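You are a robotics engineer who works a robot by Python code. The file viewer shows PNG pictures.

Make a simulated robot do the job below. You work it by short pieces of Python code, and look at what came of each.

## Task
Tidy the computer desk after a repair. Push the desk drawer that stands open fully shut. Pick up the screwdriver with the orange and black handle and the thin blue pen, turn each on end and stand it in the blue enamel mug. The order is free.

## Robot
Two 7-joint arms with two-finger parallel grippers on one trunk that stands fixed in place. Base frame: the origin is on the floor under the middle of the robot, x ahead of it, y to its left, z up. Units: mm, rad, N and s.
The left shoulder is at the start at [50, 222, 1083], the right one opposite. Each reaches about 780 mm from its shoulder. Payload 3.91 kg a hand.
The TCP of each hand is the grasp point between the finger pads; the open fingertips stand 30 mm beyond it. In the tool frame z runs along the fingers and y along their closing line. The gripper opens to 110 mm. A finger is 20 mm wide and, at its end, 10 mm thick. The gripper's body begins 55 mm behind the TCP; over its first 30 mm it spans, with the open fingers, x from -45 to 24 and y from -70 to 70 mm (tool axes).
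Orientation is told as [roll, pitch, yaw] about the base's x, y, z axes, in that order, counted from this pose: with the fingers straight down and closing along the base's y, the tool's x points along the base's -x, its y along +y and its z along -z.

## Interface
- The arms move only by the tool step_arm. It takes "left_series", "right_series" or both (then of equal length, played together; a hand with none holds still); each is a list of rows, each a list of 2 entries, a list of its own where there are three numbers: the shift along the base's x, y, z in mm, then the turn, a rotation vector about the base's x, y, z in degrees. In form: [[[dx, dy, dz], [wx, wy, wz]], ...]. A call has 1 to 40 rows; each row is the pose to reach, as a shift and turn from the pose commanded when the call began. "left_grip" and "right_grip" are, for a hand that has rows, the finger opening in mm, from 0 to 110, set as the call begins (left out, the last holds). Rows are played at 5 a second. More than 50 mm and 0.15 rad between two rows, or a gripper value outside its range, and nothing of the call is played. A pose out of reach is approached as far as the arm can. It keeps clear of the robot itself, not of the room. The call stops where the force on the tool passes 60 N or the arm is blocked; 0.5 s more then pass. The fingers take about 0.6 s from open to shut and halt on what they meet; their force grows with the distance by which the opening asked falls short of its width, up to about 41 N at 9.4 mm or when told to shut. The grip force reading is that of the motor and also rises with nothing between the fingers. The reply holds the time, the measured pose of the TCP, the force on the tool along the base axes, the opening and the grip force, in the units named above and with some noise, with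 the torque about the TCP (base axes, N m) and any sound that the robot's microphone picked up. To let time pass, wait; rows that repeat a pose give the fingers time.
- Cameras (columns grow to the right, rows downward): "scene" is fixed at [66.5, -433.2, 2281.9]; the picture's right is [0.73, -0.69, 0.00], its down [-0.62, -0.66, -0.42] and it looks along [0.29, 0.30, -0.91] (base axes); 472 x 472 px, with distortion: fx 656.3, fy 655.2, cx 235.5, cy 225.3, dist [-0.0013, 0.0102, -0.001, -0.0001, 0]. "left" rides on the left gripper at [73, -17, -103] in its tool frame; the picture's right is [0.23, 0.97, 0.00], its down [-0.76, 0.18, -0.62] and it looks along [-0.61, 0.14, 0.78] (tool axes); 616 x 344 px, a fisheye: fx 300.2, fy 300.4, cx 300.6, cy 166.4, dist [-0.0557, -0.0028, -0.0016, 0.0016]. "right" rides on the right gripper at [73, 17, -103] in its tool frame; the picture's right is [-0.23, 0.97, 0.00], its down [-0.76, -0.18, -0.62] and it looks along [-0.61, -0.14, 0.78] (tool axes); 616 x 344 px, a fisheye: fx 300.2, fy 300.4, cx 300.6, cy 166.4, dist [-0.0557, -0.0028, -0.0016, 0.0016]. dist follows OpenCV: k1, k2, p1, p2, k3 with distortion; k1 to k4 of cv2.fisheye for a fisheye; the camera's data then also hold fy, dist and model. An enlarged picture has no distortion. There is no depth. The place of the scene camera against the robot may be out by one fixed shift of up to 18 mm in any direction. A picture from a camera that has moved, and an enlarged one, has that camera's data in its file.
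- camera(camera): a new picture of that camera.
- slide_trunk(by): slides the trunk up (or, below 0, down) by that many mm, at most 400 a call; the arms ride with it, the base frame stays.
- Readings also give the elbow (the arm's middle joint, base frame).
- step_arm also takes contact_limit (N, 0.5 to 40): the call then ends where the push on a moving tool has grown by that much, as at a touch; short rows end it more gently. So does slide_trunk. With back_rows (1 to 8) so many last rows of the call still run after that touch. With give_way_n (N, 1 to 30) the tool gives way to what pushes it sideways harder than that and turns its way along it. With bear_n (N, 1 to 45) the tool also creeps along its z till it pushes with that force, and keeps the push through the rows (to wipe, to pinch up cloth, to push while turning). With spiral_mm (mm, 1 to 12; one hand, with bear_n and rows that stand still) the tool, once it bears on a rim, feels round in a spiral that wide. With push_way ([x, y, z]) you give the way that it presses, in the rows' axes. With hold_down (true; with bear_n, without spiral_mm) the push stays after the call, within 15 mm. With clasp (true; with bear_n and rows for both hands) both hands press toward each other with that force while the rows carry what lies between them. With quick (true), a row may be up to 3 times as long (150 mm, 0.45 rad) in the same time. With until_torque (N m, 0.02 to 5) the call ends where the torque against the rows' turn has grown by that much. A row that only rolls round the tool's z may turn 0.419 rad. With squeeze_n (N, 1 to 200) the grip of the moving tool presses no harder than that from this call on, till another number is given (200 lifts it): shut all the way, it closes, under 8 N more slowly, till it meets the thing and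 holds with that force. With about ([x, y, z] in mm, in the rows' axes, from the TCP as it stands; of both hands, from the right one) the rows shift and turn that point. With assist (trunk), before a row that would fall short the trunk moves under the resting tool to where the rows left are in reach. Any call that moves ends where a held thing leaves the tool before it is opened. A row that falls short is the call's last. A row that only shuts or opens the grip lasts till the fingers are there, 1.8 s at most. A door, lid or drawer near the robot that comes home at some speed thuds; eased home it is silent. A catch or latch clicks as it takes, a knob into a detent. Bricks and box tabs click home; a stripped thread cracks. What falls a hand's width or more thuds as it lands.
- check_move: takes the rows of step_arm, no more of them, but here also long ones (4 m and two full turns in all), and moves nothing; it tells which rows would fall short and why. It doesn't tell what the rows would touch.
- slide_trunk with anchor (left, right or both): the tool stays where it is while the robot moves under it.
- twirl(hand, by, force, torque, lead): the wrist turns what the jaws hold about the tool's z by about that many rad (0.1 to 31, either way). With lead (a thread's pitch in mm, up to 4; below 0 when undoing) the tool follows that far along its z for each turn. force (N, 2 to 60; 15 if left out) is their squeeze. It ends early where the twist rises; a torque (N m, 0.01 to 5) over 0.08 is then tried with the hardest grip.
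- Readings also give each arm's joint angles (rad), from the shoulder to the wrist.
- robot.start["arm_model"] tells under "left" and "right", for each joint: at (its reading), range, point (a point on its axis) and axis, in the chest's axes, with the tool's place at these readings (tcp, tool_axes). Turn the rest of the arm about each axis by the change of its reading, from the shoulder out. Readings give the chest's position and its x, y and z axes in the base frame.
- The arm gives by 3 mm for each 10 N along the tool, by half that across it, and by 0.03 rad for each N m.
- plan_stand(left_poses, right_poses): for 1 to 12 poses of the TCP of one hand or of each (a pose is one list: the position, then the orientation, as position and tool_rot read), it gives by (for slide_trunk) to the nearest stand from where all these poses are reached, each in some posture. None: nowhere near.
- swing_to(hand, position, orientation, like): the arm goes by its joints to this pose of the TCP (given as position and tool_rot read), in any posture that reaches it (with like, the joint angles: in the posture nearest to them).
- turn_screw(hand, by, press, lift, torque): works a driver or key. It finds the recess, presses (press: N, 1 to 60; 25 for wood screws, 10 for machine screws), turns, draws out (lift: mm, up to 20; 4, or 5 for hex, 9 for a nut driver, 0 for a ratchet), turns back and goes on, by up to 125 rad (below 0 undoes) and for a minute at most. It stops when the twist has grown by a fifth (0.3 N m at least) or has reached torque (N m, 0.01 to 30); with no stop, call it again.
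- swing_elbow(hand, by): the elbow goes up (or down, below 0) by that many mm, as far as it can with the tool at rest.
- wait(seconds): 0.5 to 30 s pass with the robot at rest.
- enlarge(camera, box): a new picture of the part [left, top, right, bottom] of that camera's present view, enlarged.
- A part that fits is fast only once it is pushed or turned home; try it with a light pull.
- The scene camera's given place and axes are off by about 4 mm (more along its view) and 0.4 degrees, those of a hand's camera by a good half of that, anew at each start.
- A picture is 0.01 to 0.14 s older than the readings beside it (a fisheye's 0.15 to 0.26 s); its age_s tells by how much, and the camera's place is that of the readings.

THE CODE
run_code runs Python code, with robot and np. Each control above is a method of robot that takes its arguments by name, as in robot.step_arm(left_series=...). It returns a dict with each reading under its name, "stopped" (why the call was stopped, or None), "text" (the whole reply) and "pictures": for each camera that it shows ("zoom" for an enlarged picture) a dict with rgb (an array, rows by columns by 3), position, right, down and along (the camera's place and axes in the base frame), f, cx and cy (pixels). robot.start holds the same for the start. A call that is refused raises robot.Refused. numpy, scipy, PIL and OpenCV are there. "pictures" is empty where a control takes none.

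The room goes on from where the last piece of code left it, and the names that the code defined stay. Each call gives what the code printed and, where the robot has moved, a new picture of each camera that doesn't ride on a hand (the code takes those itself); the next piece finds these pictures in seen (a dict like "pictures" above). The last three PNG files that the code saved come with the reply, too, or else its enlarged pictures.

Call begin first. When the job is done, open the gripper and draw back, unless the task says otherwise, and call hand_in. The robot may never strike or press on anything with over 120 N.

Request:
begin()

```text
The code runs in /workdir/runs/start0.
t: 0.0
left_position: [379.9, 136.2, 1101.7]
left_tool_rot: [-0.001, 0.001, -0.001]
left_wrist_force: [-0.2, -0.7, 0.5]
left_moment: [0.01, -0.05, -0.02]
left_opening: 109.9
left_grasp_force: 0.1
left_joint angles: [2.328, 0.639, -1.819, 1.784, 2.199, -1.669, 1.1]
left_elbow: [236.2, 386.3, 1248.2]
right_position: [435.0, -132.1, 1130.3]
right_tool_rot: [0.002, 0.0, -0.002]
right_wrist_force: [-1.5, -0.7, -0.9]
right_moment: [0.02, -0.03, 0.01]
right_opening: 110.0
right_grasp_force: 0.1
right_joint angles: [2.063, 0.522, -1.478, 1.466, -1.159, 1.936, -2.1]
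right_elbow: [286.3, -353.1, 1212.8]
trunk travel left (down, up): [-325.0, 157.0]
chest position: [0.2, -0.2, 1083.6]
chest axes: [[1.0, -0.0004, 0.0], [0.0004, 1.0, 0.0], [0.0, 0.0, 1.0]]
at 0 s; pictures: scene
```

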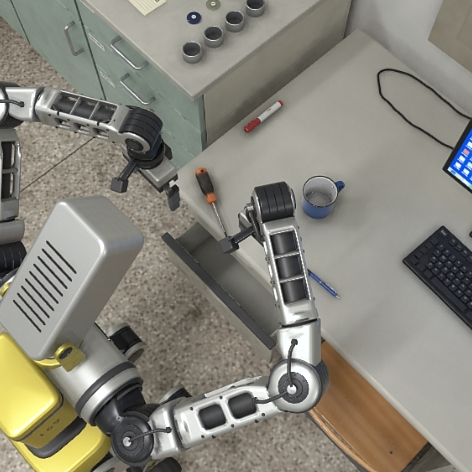

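```python
from PIL import Image
import cv2, json
print(robot.start.keys())
print(robot.start['arm_model'])
def save(p,name,scale=1):
    im=Image.fromarray(np.asarray(p['rgb']).astype(np.uint8))
    if scale!=1: im=im.resize((int(im.width*scale),int(im.height*scale)),Image.LANCZOS)
    im.save(name)
L=robot.camera(camera='left'); R=robot.camera(camera='right')
print(L['text'])
save(L['pictures']['left'],'l.png',2); save(R['pictures']['right'],'r.png',2)
z=robot.enlarge(camera='scene',box=[140,130,380,370])
save(z['pictures']['zoom'],'z.png')
for d in (L['pictures']['left'],z['pictures']['zoom'],robot.start['pictures']['scene']):
    print({k:(v if k!='rgb' else v.shape) for k,v in d.items()})
```

```text
dict_keys(['stopped', 'text', 't', 'left_position', 'left_tool_rot', 'left_wrist_force', 'left_moment', 'left_opening', 'left_grasp_force', 'left_joint angles', 'left_elbow', 'right_position', 'right_tool_rot', 'right_wrist_force', 'right_moment', 'right_opening', 'right_grasp_force', 'right_joint angles', 'right_elbow', 'trunk travel left (down, up)', 'chest position', 'chest axes', 'pictures', 'arm_model'])
{'left': {'at': [2.32827, 0.63844, -1.81916, 1.78338, 2.19946, -1.66801, 1.09886], 'range': [[-1.15192, 2.96706], [-0.40143, 2.56563], [-2.56563, 2.56563], [0.03491, 2.51327], [-2.86234, 2.86234], [-2.00713, 2.00713], [-3.00197, 3.00197]], 'point': [[50.0, 157.8, 0.0], [50.0, 222.2, 0.0], [102.1, 275.4, 49.3], [235.4, 384.0, 168.6], [291.0, 310.7, 189.2], [379.5, 137.1, 208.2], [379.6, 137.1, 153.2]], 'axis': [[0.0, -1.0, 0.0], [-0.6871, 0.0, 0.7266], [-0.5834, -0.5959, -0.5518], [0.5596, 0.1973, -0.8049], [-0.4523, 0.8866, -0.0971], [-0.8908, -0.4544, -0.0001], [-0.0001, 0.0, 1.0]], 'slides': [False, False, False, False, False, False, False], 'tcp': [379.6, 137.1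, 18.2], 'tool_axes': [[-1.0, 0.0002, -0.0001], [0.0002, 1.0, 0.0], [0.0001, 0.0, -1.0]]}, 'right': {'at': [2.06246, 0.52168, -1.47777, 1.46538, -1.1589, 1.93644, -2.09963], 'range': [[-1.15192, 2.96706], [-0.40143, 2.56563], [-2.56563, 2.56563], [0.03491, 2.51327], [-2.86234, 2.86234], [-2.00713, 2.00713], [-3.00197, 3.00197]], 'point': [[50.0, -157.8, 0.0], [50.0, -222.2, 0.0], [118.2, -266.7, 36.5], [285.3, -353.3, 128.1], [343.2, -290.7, 168.6], [435.5, -132.9, 238.6], [435.5, -132.9, 183.6]], 'axis': [[0.0, -1.0, 0.0], [0.4721, 0.0, -0.8815], [0.7643, -0.4983, 0.4093], [-0.5109, -0.0806, 0.8558], [0.4717, 0.806, 0.3575], [-0.8631, 0.505, 0.0001], [-0.0001, 0.0001, -1.0]], 'slides': [False, False, False, False, False, False, False], 'tcp': [435.5, -132.9, 48.6], 'tool_axes': [[-1.0, 0.0007, 0.0001], [0.0007, 1.0, 0.0001], [-0.0001, 0.0001, -1.0]]}}
taken
{'position': array([ 305.1,  119.3, 1204. ]), 'right': array([-0.2271,  0.9739,  0.    ]), 'down': array([0.7609, 0.1774, 0.624 ]), 'along': array([ 0.6077,  0.1417, -0.7814]), 'f': 300.2, 'cx': 300.6, 'cy': 166.4, 'fy': 300.4, 'dist': array([-0.0557, -0.0028, -0.0016,  0.0016]), 'model': 'fisheye', 'age_s': 0.173, 'rgb': (344, 616, 3)}
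{'position': array([  66.5, -433.2, 2281.9]), 'right': array([ 0.7277, -0.6859,  0.    ]), 'down': array([-0.6233, -0.6613, -0.4174]), 'along': array([ 0.2863,  0.3038, -0.9087]), 'f': 1287.8, 'cx': 187.7, 'cy': 187.2, 'age_s': 0.071, 'rgb': (472, 472, 3)}
{'position': array([  66.5, -433.2, 2281.9]), 'right': array([ 0.7277, -0.6859,  0.    ]), 'down': array([-0.6233, -0.6613, -0.4174]), 'along': array([ 0.2863,  0.3038, -0.9087]), 'f': 656.3, 'cx': 235.5, 'cy': 225.3, 'fy': 655.2, 'dist': array([-0.0013,  0.0102, -0.001 , -0.0001,  0.    ]), 'model': 'radial', 'age_s': 0.071, 'rgb': (472, 472, 3)}
at 0 s; pictures: l.png, r.png, z.png
```

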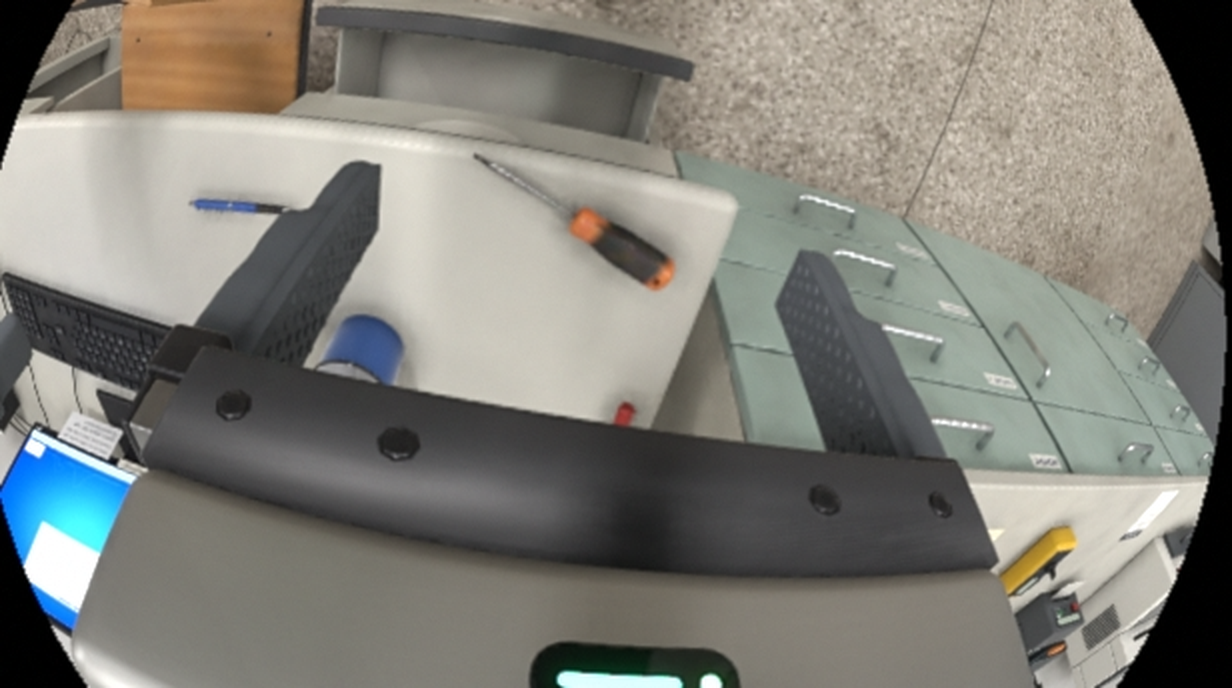

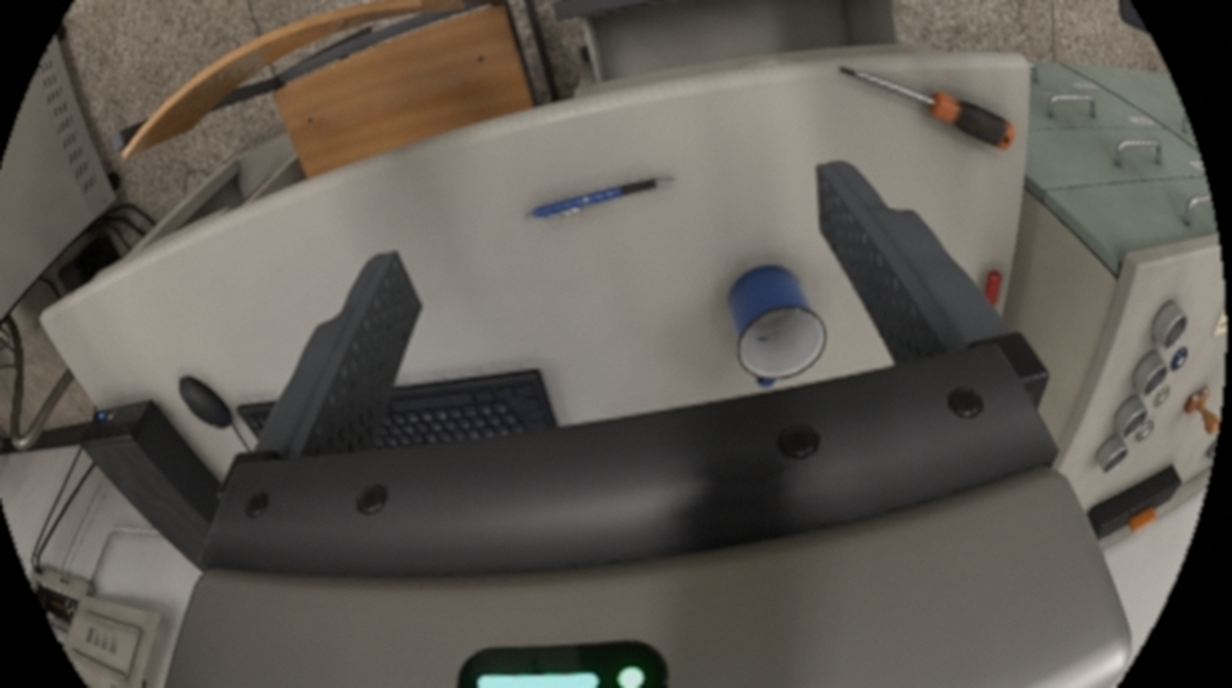

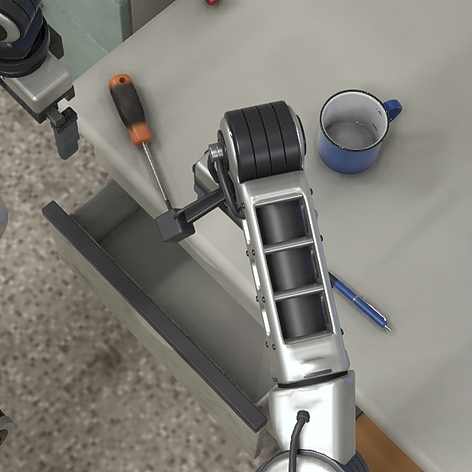

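```python
from scipy.spatial.transform import Rotation as Rot
def ray(p,u,v):
    f=p['f']; fy=p.get('fy',f)
    K=np.array([[f,0,p['cx']],[0,fy,p['cy']],[0,0,1.]])
    pt=np.array([[[u,v]]],float)
    m=p.get('model')
    if m=='fisheye':
        x=(u-p['cx'])/f; y=(v-p['cy'])/fy; rd=np.hypot(x,y); th=rd; k=p['dist']
        for i in range(30):
            th=rd/(1+k[0]*th**2+k[1]*th**4+k[2]*th**6+k[3]*th**8)
        s=np.sin(th)/max(rd,1e-9)
        d=np.array([x*s,y*s,np.cos(th)])
    elif m=='radial':
        q=cv2.undistortPoints(pt,K,np.array(p['dist']))[0,0]; d=np.array([q[0],q[1],1])
    else:
        d=np.array([(u-p['cx'])/f,(v-p['cy'])/fy,1])
    w=d[0]*np.array(p['right'])+d[1]*np.array(p['down'])+d[2]*np.array(p['along'])
    return np.array(p['position'],float), w/np.linalg.norm(w)
def proj(p,X):
    X=np.array(X,float)-p['position']
    c=np.array([X@p['right'],X@p['down'],X@p['along']])
    f=p['f']; fy=p.get('fy',f); m=p.get('model')
    if m=='fisheye':
        r=np.hypot(c[0],c[1]); th=np.arctan2(r,c[2]); k=p['dist']
        rd=th*(1+k[0]*th**2+k[1]*th**4+k[2]*th**6+k[3]*th**8)
        return np.array([p['cx']+f*rd*c[0]/r,p['cy']+fy*rd*c[1]/r])
    return np.array([p['cx']+f*c[0]/c[2],p['cy']+fy*c[1]/c[2]])
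def tri(*rays):
    A=np.zeros((3,3)); b=np.zeros(3)
    for o,d in rays:
        M=np.eye(3)-np.outer(d,d); A+=M; b+=M@o
    X=np.linalg.solve(A,b)
    return X.round(1),[round(float(np.linalg.norm(np.cross(X-o,d))),1) for o,d in rays]
def onz(r,z):
    o,d=r; return (o+d*(z-o[2])/d[2]).round(1)
l0=L['pictures']['left']; r0=R['pictures']['right']; z0=z['pictures']['zoom']; s0=robot.start['pictures']['scene']
def r2(p,u,v,s=2): return ray(p,(u+.5)/s-.5,(v+.5)/s-.5)
print('sd tip',tri(r2(l0,475,156),r2(r0,840,69)))
print('sd end',tri(r2(l0,668,279),r2(r0,1010,137),ray(z0,119,77)))
print('sd neck',tri(r2(l0,575,218),r2(r0,934,102),ray(z0,143,143)))
print('pen end',tri(r2(l0,191,203),r2(r0,527,215),ray(z0,391,330)))
print('mug rim',tri(r2(r0,782,342),ray(z0,354,120)))
print('drawer corner L',tri(r2(l0,692,64),ray(z0,45,207)))
print('drawer corner R',tri(r2(l0,320,9),ray(z0,257,431)))
print('desk corner',tri(r2(l0,737,198),r2(r0,1027,57)))
```

```text
sd tip (array([501.7,  59.3, 752.5]), [1.5, 1.5])
sd end (array([584.6, 251.6, 757.3]), [8.5, 2.1, 9.7])
sd neck (array([540.4, 154.4, 761.5]), [6.0, 3.2, 9.0])
pen end (array([ 591.7, -238.7,  751.5]), [4.1, 2.9, 6.6])
mug rim (array([756.5, -20.2, 795.8]), [5.3, 5.3])
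drawer corner L (array([411.8, 229.4, 642.9]), [5.9, 5.9])
drawer corner R (array([ 427.3, -184.7,  549.9]), [2.9, 2.9])
desk corner (array([496.9, 285.1, 740.1]), [3.7, 3.7])
at 0 s; pictures: none, as the robot has not moved
```

```python
def zoom(cam,box,name=None):
    p=robot.enlarge(camera=cam,box=[int(b) for b in box])['pictures']['zoom']
    if name: save(p,name)
    return p
zm_r=zoom('right',[340,120,440,205])
zm_s=zoom('scene',[285,160,360,235])
zs_l=zoom('left',[225,60,355,160])
zs_r=zoom('right',[405,15,525,95])
zs_s=zoom('scene',[165,155,255,245])
zp_r=zoom('right',[250,70,350,130])
zp_l=zoom('left',[80,75,170,130])
def mosaic(ps,name):
    ims=[np.asarray(p['rgb']).astype(np.uint8) for p in ps]
    H=max(i.shape[0] for i in ims)
    out=np.hstack([np.pad(i,((0,H-i.shape[0]),(0,0),(0,0))) for i in ims])
    print([i.shape for i in ims])
    Image.fromarray(out).save(name)
mosaic([zm_r,zm_s],'a.png'); mosaic([zs_l,zs_r,zs_s],'b.png'); mosaic([zp_r,zp_l],'c.png')
```

```text
[(616, 616, 3), (472, 472, 3)]
[(616, 616, 3), (616, 616, 3), (472, 472, 3)]
[(616, 616, 3), (616, 616, 3)]
at 0 s; pictures: a.png, b.png, c.png
```

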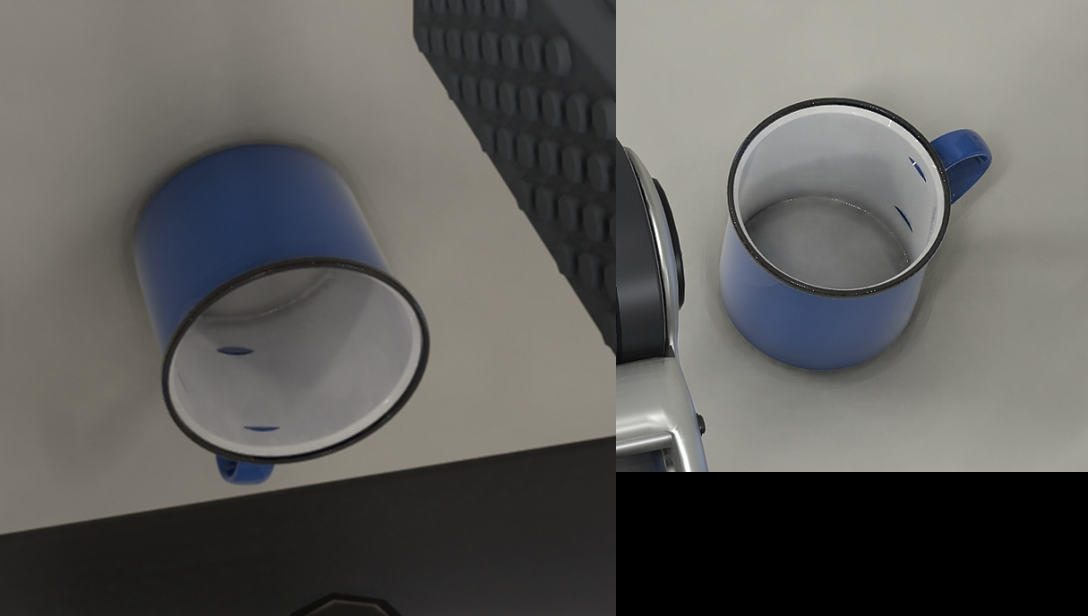

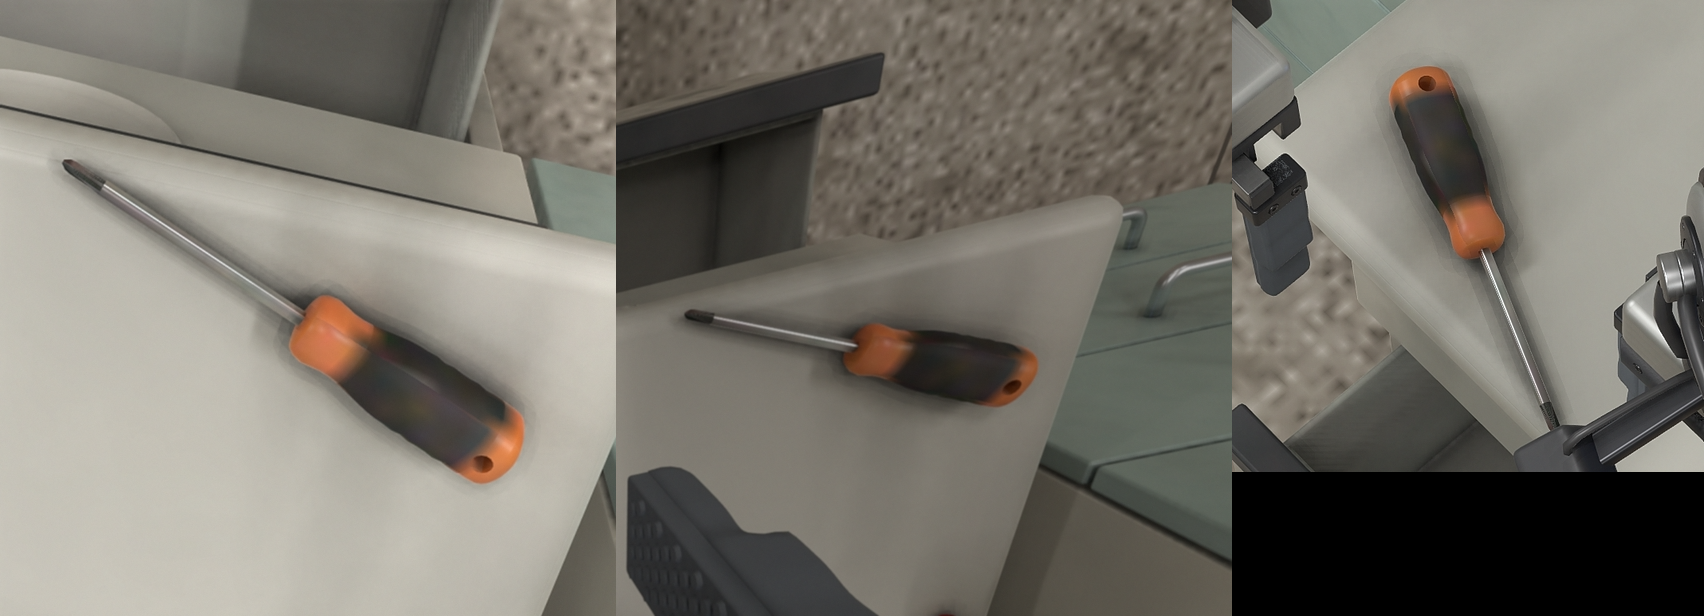

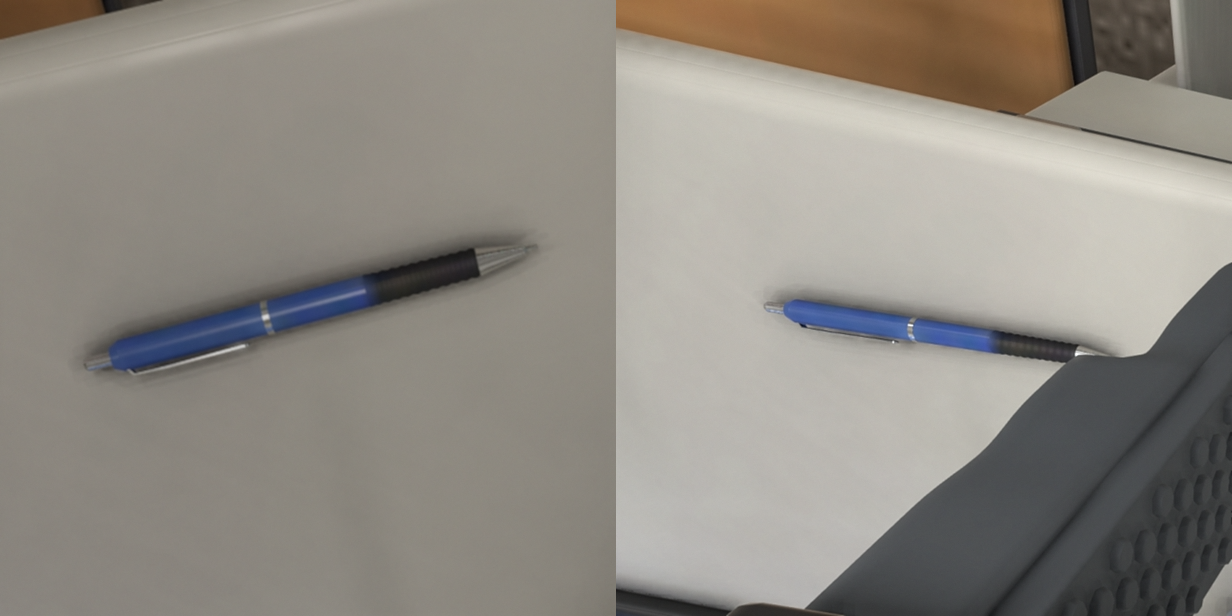

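```python
print('tip',tri(ray(zs_l,63,162),ray(zs_r,686-616,315)))
print('neck',tri(ray(zs_l,301,321),ray(zs_r,856-616,346)),tri(ray(zs_l,301,321),ray(zs_r,856-616,346),ray(zs_s,1485-1232,252)))
print('hole',tri(ray(zs_l,483,464),ray(zs_r,1013-616,386)),tri(ray(zs_l,483,464),ray(zs_r,1013-616,386),ray(zs_s,1426-1232,83)))
print('pen click',tri(ray(zp_r,85,364),ray(zp_l,764-616,307)))
print('pen ring',tri(ray(zp_r,266,317),ray(zp_l,911-616,329)))
print('pen cone',tri(ray(zp_r,477,263),ray(zp_l,1077-616,353)))
print('pen tip',onz(ray(zp_r,538,247),753))
def circ(p,pts,z):
    P=np.array([onz(ray(p,*q),z)[:2] for q in pts])
    A=np.c_[2*P,np.ones(len(P))]; s=np.linalg.lstsq(A,(P**2).sum(1),rcond=None)[0]
    r=np.sqrt(s[2]+s[0]**2+s[1]**2)
    return s[:2].round(1),round(r,1),np.round(np.std(np.linalg.norm(P-s[:2],axis=1)),2)
rim_r=[(166,385),(185,325),(240,279),(320,262),(390,281),(426,342),(400,408),(340,449),(270,460),(200,440)]
rim_s=[(731-616,195),(750-616,135),(830-616,101),(900-616,121),(947-616,195),(915-616,268),(845-616,294),(770-616,268)]
for zz in (810,820,830,840,850,860):
    print(zz,circ(zm_r,rim_r,zz),circ(zm_s,rim_s,zz))
print('base',circ(zm_r,[(135,225),(160,185),(200,157),(255,144),(310,153),(345,180)],750),circ(zm_s,[(721-616,290),(745-616,338),(815-616,369),(870-616,358),(908-616,322)],750))
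```

```text
tip (array([501.4,  58.8, 754.3]), [2.4, 2.4])
neck (array([539. , 151.4, 759.9]), [1.6, 1.6]) (array([541.9, 154.6, 760.3]), [5.5, 2.4, 7.8])
hole (array([575. , 231.5, 776.5]), [1.9, 1.9]) (array([581.7, 239.3, 770. ]), [7.3, 1.8, 8.9])
pen click (array([ 586.3, -238.1,  757.4]), [0.9, 0.9])
pen ring (array([ 582.8, -181.4,  758.6]), [1.4, 1.4])
pen cone (array([ 581.2, -118.3,  755.4]), [2.0, 2.0])
pen tip [583.6 -99.7 753. ]
810 (array([746.5, -26.7]), np.float64(44.1), np.float64(0.57)) (array([751.7, -19.1]), np.float64(43.6), np.float64(0.3))
820 (array([737.5, -28.7]), np.float64(43.1), np.float64(0.56)) (array([747. , -21.9]), np.float64(43.4), np.float64(0.31))
830 (array([728.4, -30.9]), np.float64(42.1), np.float64(0.54)) (array([742.4, -24.7]), np.float64(43.0), np.float64(0.3))
840 (array([719.4, -32.9]), np.float64(41.0), np.float64(0.54)) (array([737.7, -27.5]), np.float64(42.8), np.float64(0.29))
850 (array([710.4, -35. ]), np.float64(40.0), np.float64(0.51)) (array([733.1, -30.4]), np.float64(42.5), np.float64(0.28))
860 (array([701.3, -37.1]), np.float64(39.0), np.float64(0.52)) (array([728.4, -33.2]), np.float64(42.2), np.float64(0.29))
base (array([734.2, -30.6]), np.float64(40.9), np.float64(0.19)) (array([744.8, -23.7]), np.float64(40.9), np.float64(0.18))
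at 0 s; pictures: none, as the robot has not moved
```

```python
zd_l=zoom('left',[140,0,360,110])
zd_r=zoom('right',[260,0,480,60])
zd_s=zoom('scene',[150,215,300,365])
mosaic([zd_l,zd_r,zd_s],'a.png')
```

```text
[(616, 616, 3), (616, 616, 3), (472, 472, 3)]
at 0 s; pictures: a.png
```

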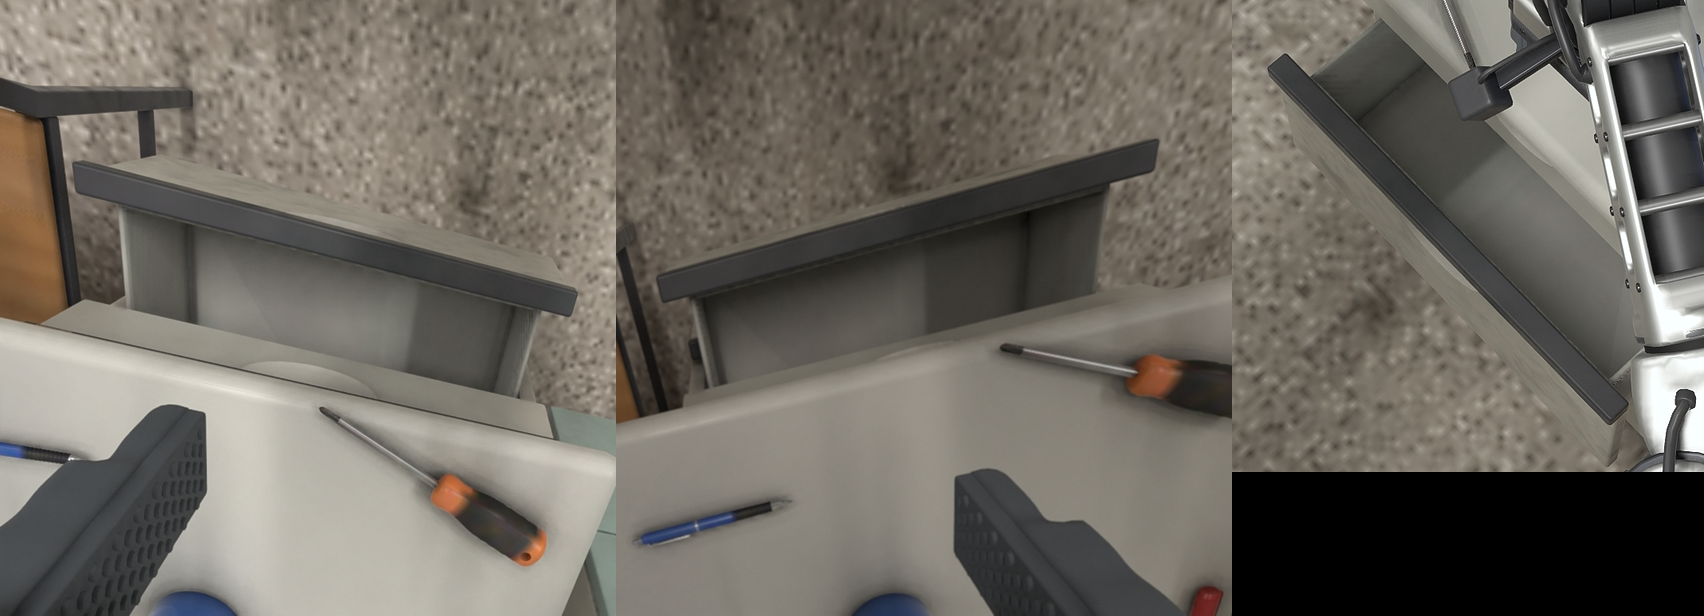

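```python
print('L front top',tri(ray(zd_l,577,290),ray(zd_r,1158-616,140)))
print('L back top',tri(ray(zd_l,573,317),ray(zd_r,1153-616,171)))
print('R front top',tri(ray(zd_l,75,162),ray(zd_r,658-616,275)))
print('R back top',tri(ray(zd_l,77,191),ray(zd_r,663-616,302)))
print('L front bot',tri(ray(zd_l,553,259),ray(zd_s,1297-1232,143)))
print('R front bot',tri(ray(zd_l,155,156),ray(zd_s,1610-1232,466)))
print('top drawer lower L',tri(ray(zd_l,548,405),ray(zd_r,1140-616,284)))
print('top drawer lower R',tri(ray(zd_l,86,300),ray(zd_r,686-616,396)))
print('desk corner',tri(ray(zd_l,612,457),ray(zs_r,1115-616,200)))
for q in [(0,320),(300,385),(560,445)]: print(onz(ray(zd_l,*q),742))
```

```text
L front top (array([424.7, 252.4, 551.4]), [3.9, 3.9])
L back top (array([448.4, 258.1, 541.6]), [2.4, 2.4])
R front top (array([ 423.8, -182.6,  555. ]), [1.5, 1.5])
R back top (array([ 445.6, -184.4,  553.3]), [2.1, 2.1])
L front bot (array([426.5, 243.7, 408.7]), [3.8, 3.8])
R front bot (array([ 434.5, -187.1,  369.9]), [3.4, 3.4])
top drawer lower L (array([534.8, 260.2, 546.3]), [2.9, 2.9])
top drawer lower R (array([ 531. , -183.9,  561.9]), [2.2, 2.2])
desk corner (array([496.6, 278.8, 743.2]), [4.8, 4.8])
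[ 492.1 -156.6  742. ]
[490.5  41.8 742. ]
[491.7 235.7 742. ]
at 0 s; pictures: none, as the robot has not moved
```

```python
R0=np.diag([-1.,1,-1])
S=dict(robot.start)
def upd(r):
    for k,v in r.items():
        if k not in('pictures',): S[k]=v
    return r
def rpy2R(a): return Rot.from_euler('xyz',a).as_matrix()@R0
def R2rpy(R): return Rot.from_matrix(R@R0).as_euler('xyz')
def pose(h): return np.array(S[h+'_position'],float), rpy2R(S[h+'_tool_rot'])
def frame(z,x):
    z=np.array(z,float); z/=np.linalg.norm(z); x=np.array(x,float); x=x-z*(x@z); x/=np.linalg.norm(x)
    return np.c_[x,np.cross(z,x),z]
def rows(h,wps,mm=30,rad=0.1,hold=0):
    p0,Rb=pose(h); out=[]; p,Rr=p0,Rb
    for q,Q in wps:
        q=p if q is None else np.array(q,float); Q=Rr if Q is None else Q
        w=Rot.from_matrix(Q@Rr.T).as_rotvec()
        n=max(1,int(np.ceil(max(np.linalg.norm(q-p)/mm,np.linalg.norm(w)/rad))))
        for i in range(1,n+1):
            pi=p+(q-p)*i/n; Ri=Rot.from_rotvec(w*i/n).as_matrix()@Rr
            out.append([(pi-p0).tolist(),np.degrees(Rot.from_matrix(Ri@Rb.T).as_rotvec()).tolist()])
        p,Rr=q,Q
    return out+[out[-1]]*hold
def show(h):
    print(h,'pos',S[h+'_position'],'rot',S[h+'_tool_rot'],'F',S[h+'_wrist_force'],'M',S[h+'_moment'],'open',S[h+'_opening'],'grip',S[h+'_grasp_force'],'q',S[h+'_joint angles'],'elb',S[h+'_elbow'])
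def move(h,wps,mm=30,rad=0.1,hold=0,grip=None,full=False,**kw):
    a={h+'_series':rows(h,wps,mm,rad,hold)}
    if grip is not None: a[h+'_grip']=grip
    r=upd(robot.step_arm(**a,**kw))
    if full: print(r['text'])
    else:
        print('stopped:',r['stopped'],[ (k,r[k]) for k in r if 'sound' in k or 'short' in k]); show(h)
    return r
def check(h,wps,mm=45,rad=0.14):
    print(robot.check_move(**{h+'_series':rows(h,wps,mm,rad)})['text'])
AM=robot.start['arm_model']
def fk(h,q,cz):
    m=AM[h]; Rr=np.eye(3); t=np.zeros(3); pts=[]
    for i in range(7):
        a=np.array(m['axis'][i]); a=a/np.linalg.norm(a); p=np.array(m['point'][i])
        pts.append(Rr@p+t)
        Q=Rot.from_rotvec(a*(q[i]-m['at'][i])).as_matrix()
        t=Rr@(p-Q@p)+t; Rr=Rr@Q
    c=np.array([0,0,cz])
    return Rr@np.array(m['tcp'])+t+c, Rr@np.array(m['tool_axes']).T, np.array(pts)+c
from scipy.optimize import least_squares
def ik(h,p,Rt,cz,q0,w=2.):
    rg=np.array(AM[h]['range']); q0=np.clip(q0,rg[:,0]+.06,rg[:,1]-.06)
    def f(q):
        a,B,_=fk(h,q,cz); return np.r_[a-p,300*Rot.from_matrix(B@Rt.T).as_rotvec(),w*(q-q0)]
    s=least_squares(f,q0,bounds=(rg[:,0]+.05,rg[:,1]-.05))
    return s.x, np.linalg.norm(s.fun[:6])
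def dirv(yaw,down):
    y,d=np.radians([yaw,down]); return np.array([np.cos(y)*np.cos(d),np.sin(y)*np.cos(d),-np.sin(d)])
Rd=frame(dirv(-10,40),[0,0,-1])
print(robot.plan_stand(left_poses=[[350,35,520,*R2rpy(Rd)],[515,35,520,*R2rpy(Rd)]])['text'])
q=np.array(S['left_joint angles'])
for p in ([350,60,800],[350,35,520],[515,35,520]):
    q,e=ik('left',np.array(p),Rd,900,q); print(q.round(2),round(e,1),fk('left',q,900)[2][[3,5]].round())
print('cab corner',tri(r2(r0,1124,262),ray(s0,190,97)))
```

```text
by: None
[ 2.07  0.43 -1.85  2.46  1.   -1.47  1.97] 20.8 [[ 297.  329. 1029.]
 [ 223.   69.  928.]]
[ 1.33  0.15 -2.41  2.03  0.1  -1.5   2.31] 0.0 [[334. 253. 815.]
 [207.  60. 642.]]
[ 1.45  0.17 -2.36  1.57  0.25 -0.95  2.15] 0.0 [[342. 258. 851.]
 [372.  60. 642.]]
cab corner (array([695.7, 401.4, 841.1]), [6.5, 6.5])
at 0 s; pictures: scene
```

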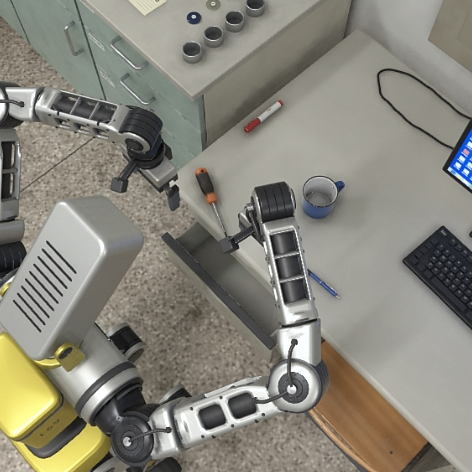

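```python
for yaw,down,y,zz in [(-10,40,35,520),(-10,55,35,520),(-30,45,35,520),(-30,55,60,520),(-20,60,35,520),(0,60,35,525)]:
    Rd=frame(dirv(yaw,down),[0,0,-1])
    print(yaw,down,[robot.plan_stand(left_poses=[[x,y,zz,*R2rpy(Rd)]])['text'] for x in (370,400,515)])
Rd=frame(dirv(-20,55),[0,0,-1])
print(R2rpy(Rd))
check('left',[([370,80,900],frame(dirv(-10,75),[-1,0,0])),([380,35,650],Rd),([380,35,530],Rd)])
```

```text
-10 40 ['by: -100.0', 'by: -100.0', 'by: -200.0']
-10 55 ['by: -100.0', 'by: -100.0', 'by: -200.0']
-30 45 ['by: -100.0', 'by: -100.0', 'by: -200.0']
-30 55 ['by: -100.0', 'by: -100.0', 'by: -200.0']
-20 60 ['by: -100.0', 'by: -100.0', 'by: -200.0']
0 60 ['by: -100.0', 'by: -100.0', 'by: -200.0']
[-2.77555756e-17 -6.10865238e-01 -3.49065850e-01]
every row is in reach
at 0 s; pictures: scene
```

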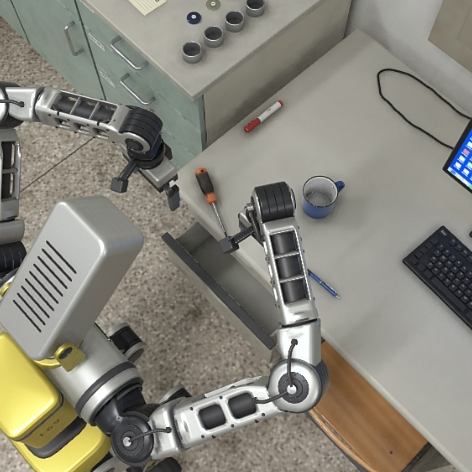

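```python
r=upd(robot.slide_trunk(by=-170)); print(r['text'])
Rd=frame(dirv(-15,45),[0,0,-1])
w=[([370,70,780],frame(dirv(-10,70),[-1,0,0])),([370,40,650],frame(dirv(-15,52),[-1,0,0]))]
check('left',w+[([368,35,530],Rd),([510,35,530],Rd)])
move('left',w,grip=0,hold=1)
L=robot.camera(camera='left')['pictures']['left']; save(L,'l.png',2)
```

```text
t: 2.7
left_position: [378.8, 136.3, 932.5]
left_tool_rot: [-0.001, 0.001, -0.003]
left_wrist_force: [0.0, -1.6, -0.8]
left_moment: [-0.01, 0.01, -0.03]
left_opening: 109.9
left_grasp_force: 0.1
left_joint angles: [2.327, 0.639, -1.819, 1.784, 2.199, -1.669, 1.1]
left_elbow: [236.4, 383.8, 1084.2]
right_position: [435.9, -132.6, 961.9]
right_tool_rot: [0.002, 0.0, 0.0]
right_wrist_force: [-0.5, 0.1, 0.2]
right_moment: [0.0, 0.04, 0.01]
right_opening: 110.0
right_grasp_force: 0.1
right_joint angles: [2.059, 0.522, -1.475, 1.466, -1.161, 1.937, -2.1]
right_elbow: [283.4, -351.9, 1040.4]
trunk travel left (down, up): [-155.0, 327.0]
chest position: [0.2, 0.6, 914.8]
chest axes: [[1.0, 0.0, -0.0001], [0.0, 1.0, 0.0], [0.0001, 0.0, 1.0]]
every row is in reach
stopped: None []
left pos [369.1, 42.2, 648.3] rot [-0.249, -0.622, 0.149] F [-0.3, 0.3, -0.1] M [0.02, -0.01, 0.0] open 0.0 grip 31.0 q [1.772, 0.314, -2.234, 2.283, 0.599, -1.211, 2.384] elb [335.4, 299.5, 960.4]
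at 6 s; pictures: scene, l.png
```

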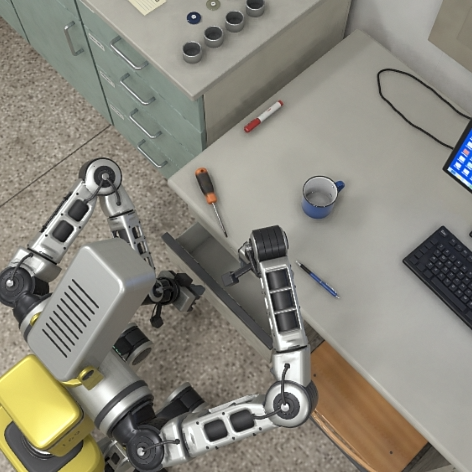

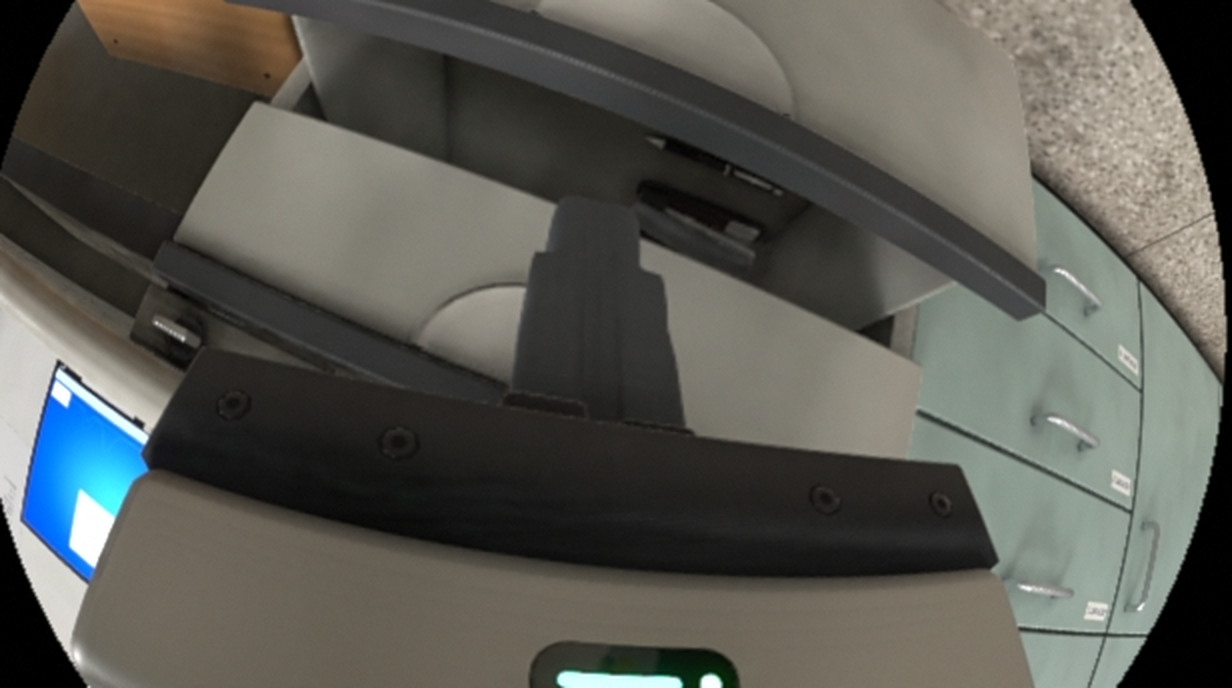

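```python
r=upd(robot.slide_trunk(by=-40)); show('left')
w=[([366,40,560],Rd),([368,40,490],Rd)]
check('left',w+[([515,40,490],Rd)])
move('left',w,hold=1,mm=25)
L1=robot.camera(camera='left')['pictures']['left']; save(L1,'l.png',2)
```

```text
left pos [370.8, 41.8, 609.3] rot [-0.248, -0.621, 0.151] F [-0.5, -0.2, -0.6] M [-0.03, -0.01, -0.02] open 0.0 grip 31.3 q [1.773, 0.309, -2.239, 2.279, 0.599, -1.208, 2.389] elb [336.5, 298.5, 920.2]
every row is in reach
stopped: None []
left pos [366.0, 40.9, 491.1] rot [0.0, -0.785, -0.265] F [-0.2, -0.8, 0.8] M [0.0, -0.01, 0.01] open 0.0 grip 30.9 q [1.236, 0.368, -2.217, 2.03, 0.061, -1.311, 1.988] elb [313.1, 313.9, 767.0]
at 9 s; pictures: scene, l.png
```

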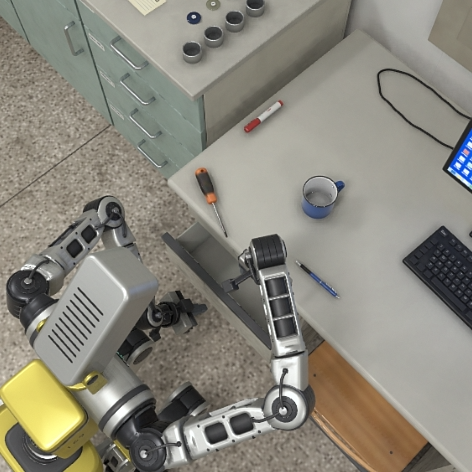

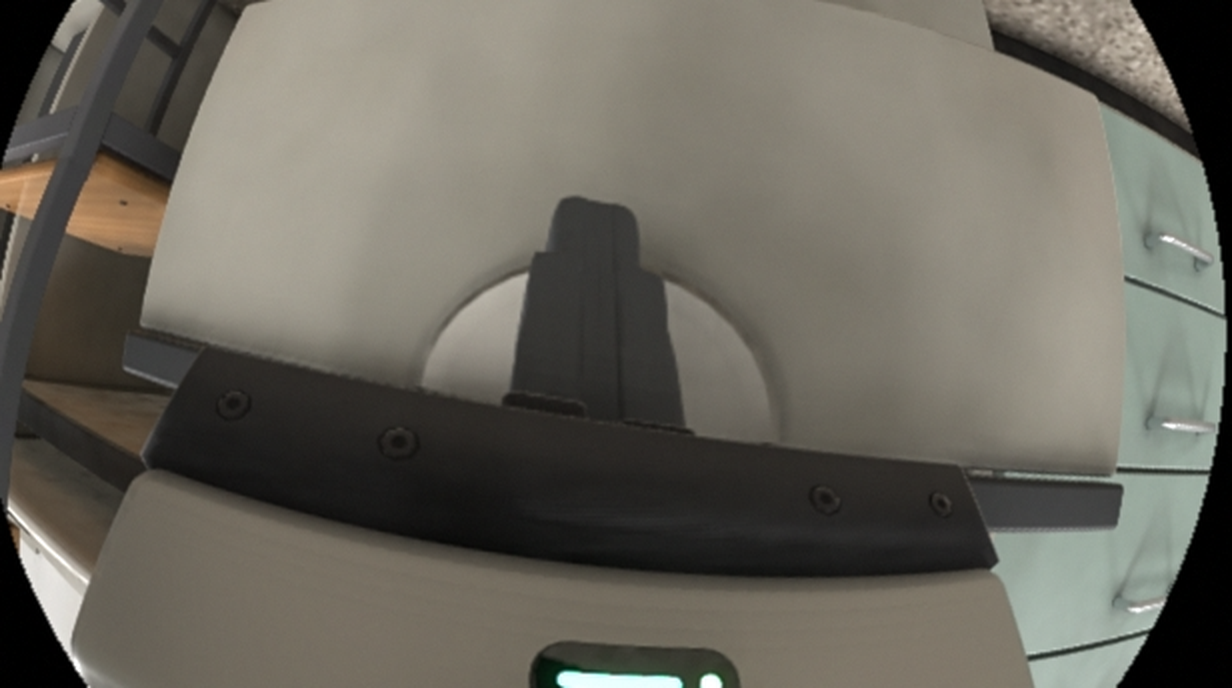

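```python
def onx(r,x):
    o,d=r; return (o+d*(x-o[0])/d[0]).round(1)
print(onx(r2(L1,590,264),424),onx(r2(L1,420,385),424),onx(r2(L1,785,440),424),onx(r2(L1,1098,93),424),onx(r2(L1,1115,472),424),onx(r2(L1,140,322),424))
Rd=frame(dirv(-6,42),[0,0,-1])
check('left',[([380,38,478],Rd),([515,38,478],Rd)])
move('left',[([378,38,478],Rd)],mm=10,rad=.05,hold=1)
move('left',[([430,38,478],Rd)],mm=5,contact_limit=20,full=True)
```

```text
[424.  27. 467.] [424.  -22.4 514.3] [424.   95.8 512.7] [424.  249.5 339.9] [424. 247. 513.] [ 424.  -180.2  515.1]
every row is in reach
stopped: None []
left pos [378.2, 36.5, 476.5] rot [0.0, -0.836, -0.102] F [0.7, -1.1, 0.5] M [0.03, 0.02, -0.01] open 0.0 grip 31.4 q [1.141, 0.305, -2.161, 1.916, 0.052, -1.429, 2.061] elb [309.1, 297.4, 740.3]
t: 12.5
left_position: [430.5, 37.4, 478.6]
left_tool_rot: [-0.003, -0.834, -0.107]
left_wrist_force: [-3.1, -1.5, 0.9]
left_moment: [-0.06, -0.03, -0.01]
left_opening: 0.0
left_grasp_force: 31.1
left_joint angles: [1.189, 0.314, -2.117, 1.791, 0.115, -1.274, 1.998]
left_elbow: [313.6, 296.4, 755.8]
right_position: [435.7, -133.0, 921.4]
right_tool_rot: [0.002, 0.0, -0.002]
right_wrist_force: [-0.2, 0.8, 0.4]
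right_moment: [0.02, 0.04, -0.03]
right_opening: 110.0
right_grasp_force: 0.0
right_joint angles: [2.061, 0.522, -1.477, 1.466, -1.161, 1.937, -2.098]
right_elbow: [282.9, -351.6, 1004.3]
left joints allow a turn about the tool's z of: [5.411, -1.92]
trunk travel left (down, up): [-115.0, 367.0]
chest position: [-0.3, -1.0, 872.1]
chest axes: [[1.0, 0.0, 0.0001], [0.0, 1.0, 0.0], [-0.0001, 0.0, 1.0]]
at 13 s; pictures: scene
```

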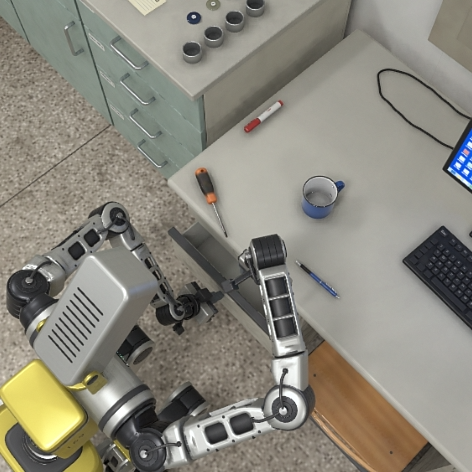

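```python
move('left',[([485,38,478],Rd)],mm=5,contact_limit=15)
move('left',[([520,38,478],Rd)],mm=2,contact_limit=12,full=True)
L2=robot.camera(camera='left')['pictures']['left']; save(L2,'l.png',2)
```

```text
stopped: None []
left pos [483.8, 37.5, 477.7] rot [0.0, -0.846, -0.107] F [-3.3, -2.2, 0.4] M [-0.03, 0.04, -0.04] open 0.0 grip 30.4 q [1.225, 0.288, -2.098, 1.62, 0.171, -1.119, 1.95] elb [323.4, 292.4, 764.7]
t: 18.8
left_position: [505.8, 38.1, 478.8]
left_tool_rot: [-0.002, -0.832, -0.098]
left_wrist_force: [-1.5, 0.0, 0.6]
left_moment: [-0.03, 0.02, 0.02]
left_opening: 0.0
left_grasp_force: 31.2
left_joint angles: [1.246, 0.274, -2.089, 1.548, 0.223, -1.052, 1.92]
left_elbow: [321.9, 286.5, 772.2]
right_position: [435.7, -133.0, 921.4]
right_tool_rot: [0.002, 0.0, -0.002]
right_wrist_force: [0.0, 0.5, -0.9]
right_moment: [-0.01, 0.04, -0.01]
right_opening: 110.0
right_grasp_force: 0.1
right_joint angles: [2.061, 0.522, -1.477, 1.466, -1.161, 1.937, -2.098]
right_elbow: [285.9, -353.8, 1003.2]
left joints allow a turn about the tool's z of: [5.411, -2.094]
trunk travel left (down, up): [-115.0, 367.0]
chest position: [-0.1, 1.0, 874.0]
chest axes: [[1.0, 0.0, 0.0], [0.0, 1.0, 0.0], [0.0, 0.0, 1.0]]
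heard: thud
stopped in row 15 (left hand): the force on the tool changed by as much as was asked; the commanded pose now lies on the row's line, as far along as the tool got
at 19 s; pictures: scene, l.png
```

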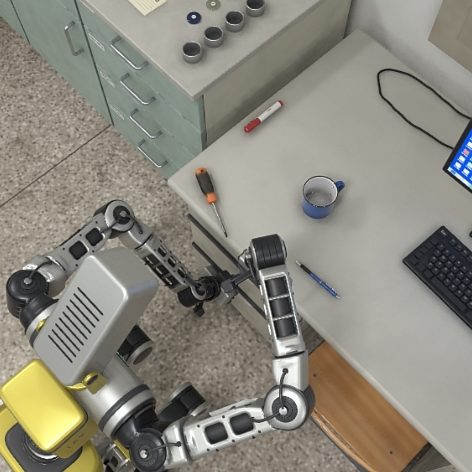

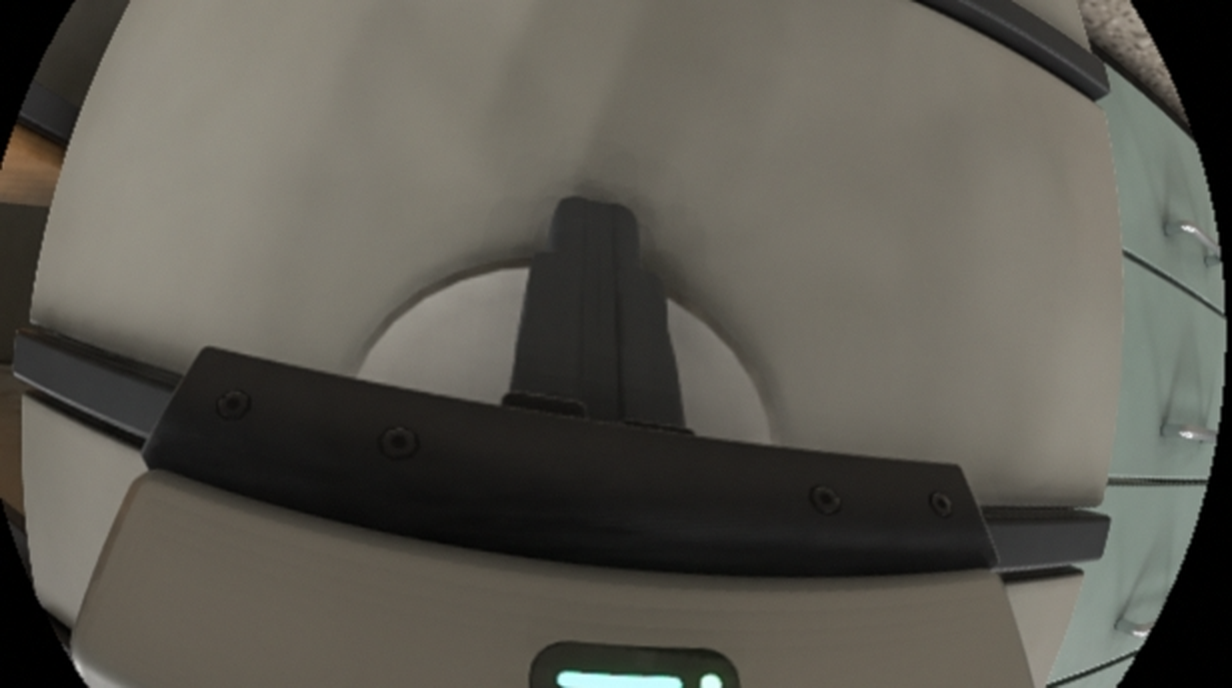

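```python
move('left',[([516,38,478],Rd)],mm=1,contact_limit=18,full=True)
move('left',[([420,38,490],Rd),([390,38,540],Rd)],mm=20,hold=2)
L2=robot.camera(camera='left')['pictures']['left']; save(L2,'l.png',2)
za=zoom('left',[440,60,600,280]); zb=zoom('scene',[170,195,290,350]); mosaic([za,zb],'a.png')
```

```text
t: 21.2
left_position: [504.1, 38.4, 476.7]
left_tool_rot: [0.012, -0.836, -0.108]
left_wrist_force: [-0.8, 1.4, 0.0]
left_moment: [0.02, -0.01, 0.02]
left_opening: 0.0
left_grasp_force: 30.4
left_joint angles: [1.237, 0.272, -2.084, 1.545, 0.218, -1.061, 1.909]
left_elbow: [320.7, 282.9, 770.8]
right_position: [435.8, -133.0, 921.5]
right_tool_rot: [0.002, 0.0, -0.002]
right_wrist_force: [0.4, 0.3, 1.0]
right_moment: [-0.05, 0.01, 0.04]
right_opening: 110.0
right_grasp_force: 0.2
right_joint angles: [2.061, 0.522, -1.477, 1.466, -1.161, 1.937, -2.098]
right_elbow: [285.9, -353.8, 1003.2]
left joints allow a turn about the tool's z of: [5.411, -2.094]
trunk travel left (down, up): [-115.0, 367.0]
chest position: [-0.1, 1.0, 874.0]
chest axes: [[1.0, 0.0, 0.0001], [0.0, 1.0, 0.0], [-0.0001, 0.0, 1.0]]
stopped in row 10 (left hand): the force on the tool changed by as much as was asked; the commanded pose now lies on the row's line, as far along as the tool got
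stopped: None []
left pos [391.5, 37.9, 542.5] rot [-0.007, -0.85, -0.105] F [0.5, 0.3, -0.7] M [0.05, 0.01, -0.01] open 0.0 grip 31.2 q [1.269, 0.367, -2.075, 2.075, 0.162, -1.484, 1.979] elb [316.7, 313.5, 777.3]
[(616, 616, 3), (472, 472, 3)]
at 23 s; pictures: scene, l.png, a.png
```

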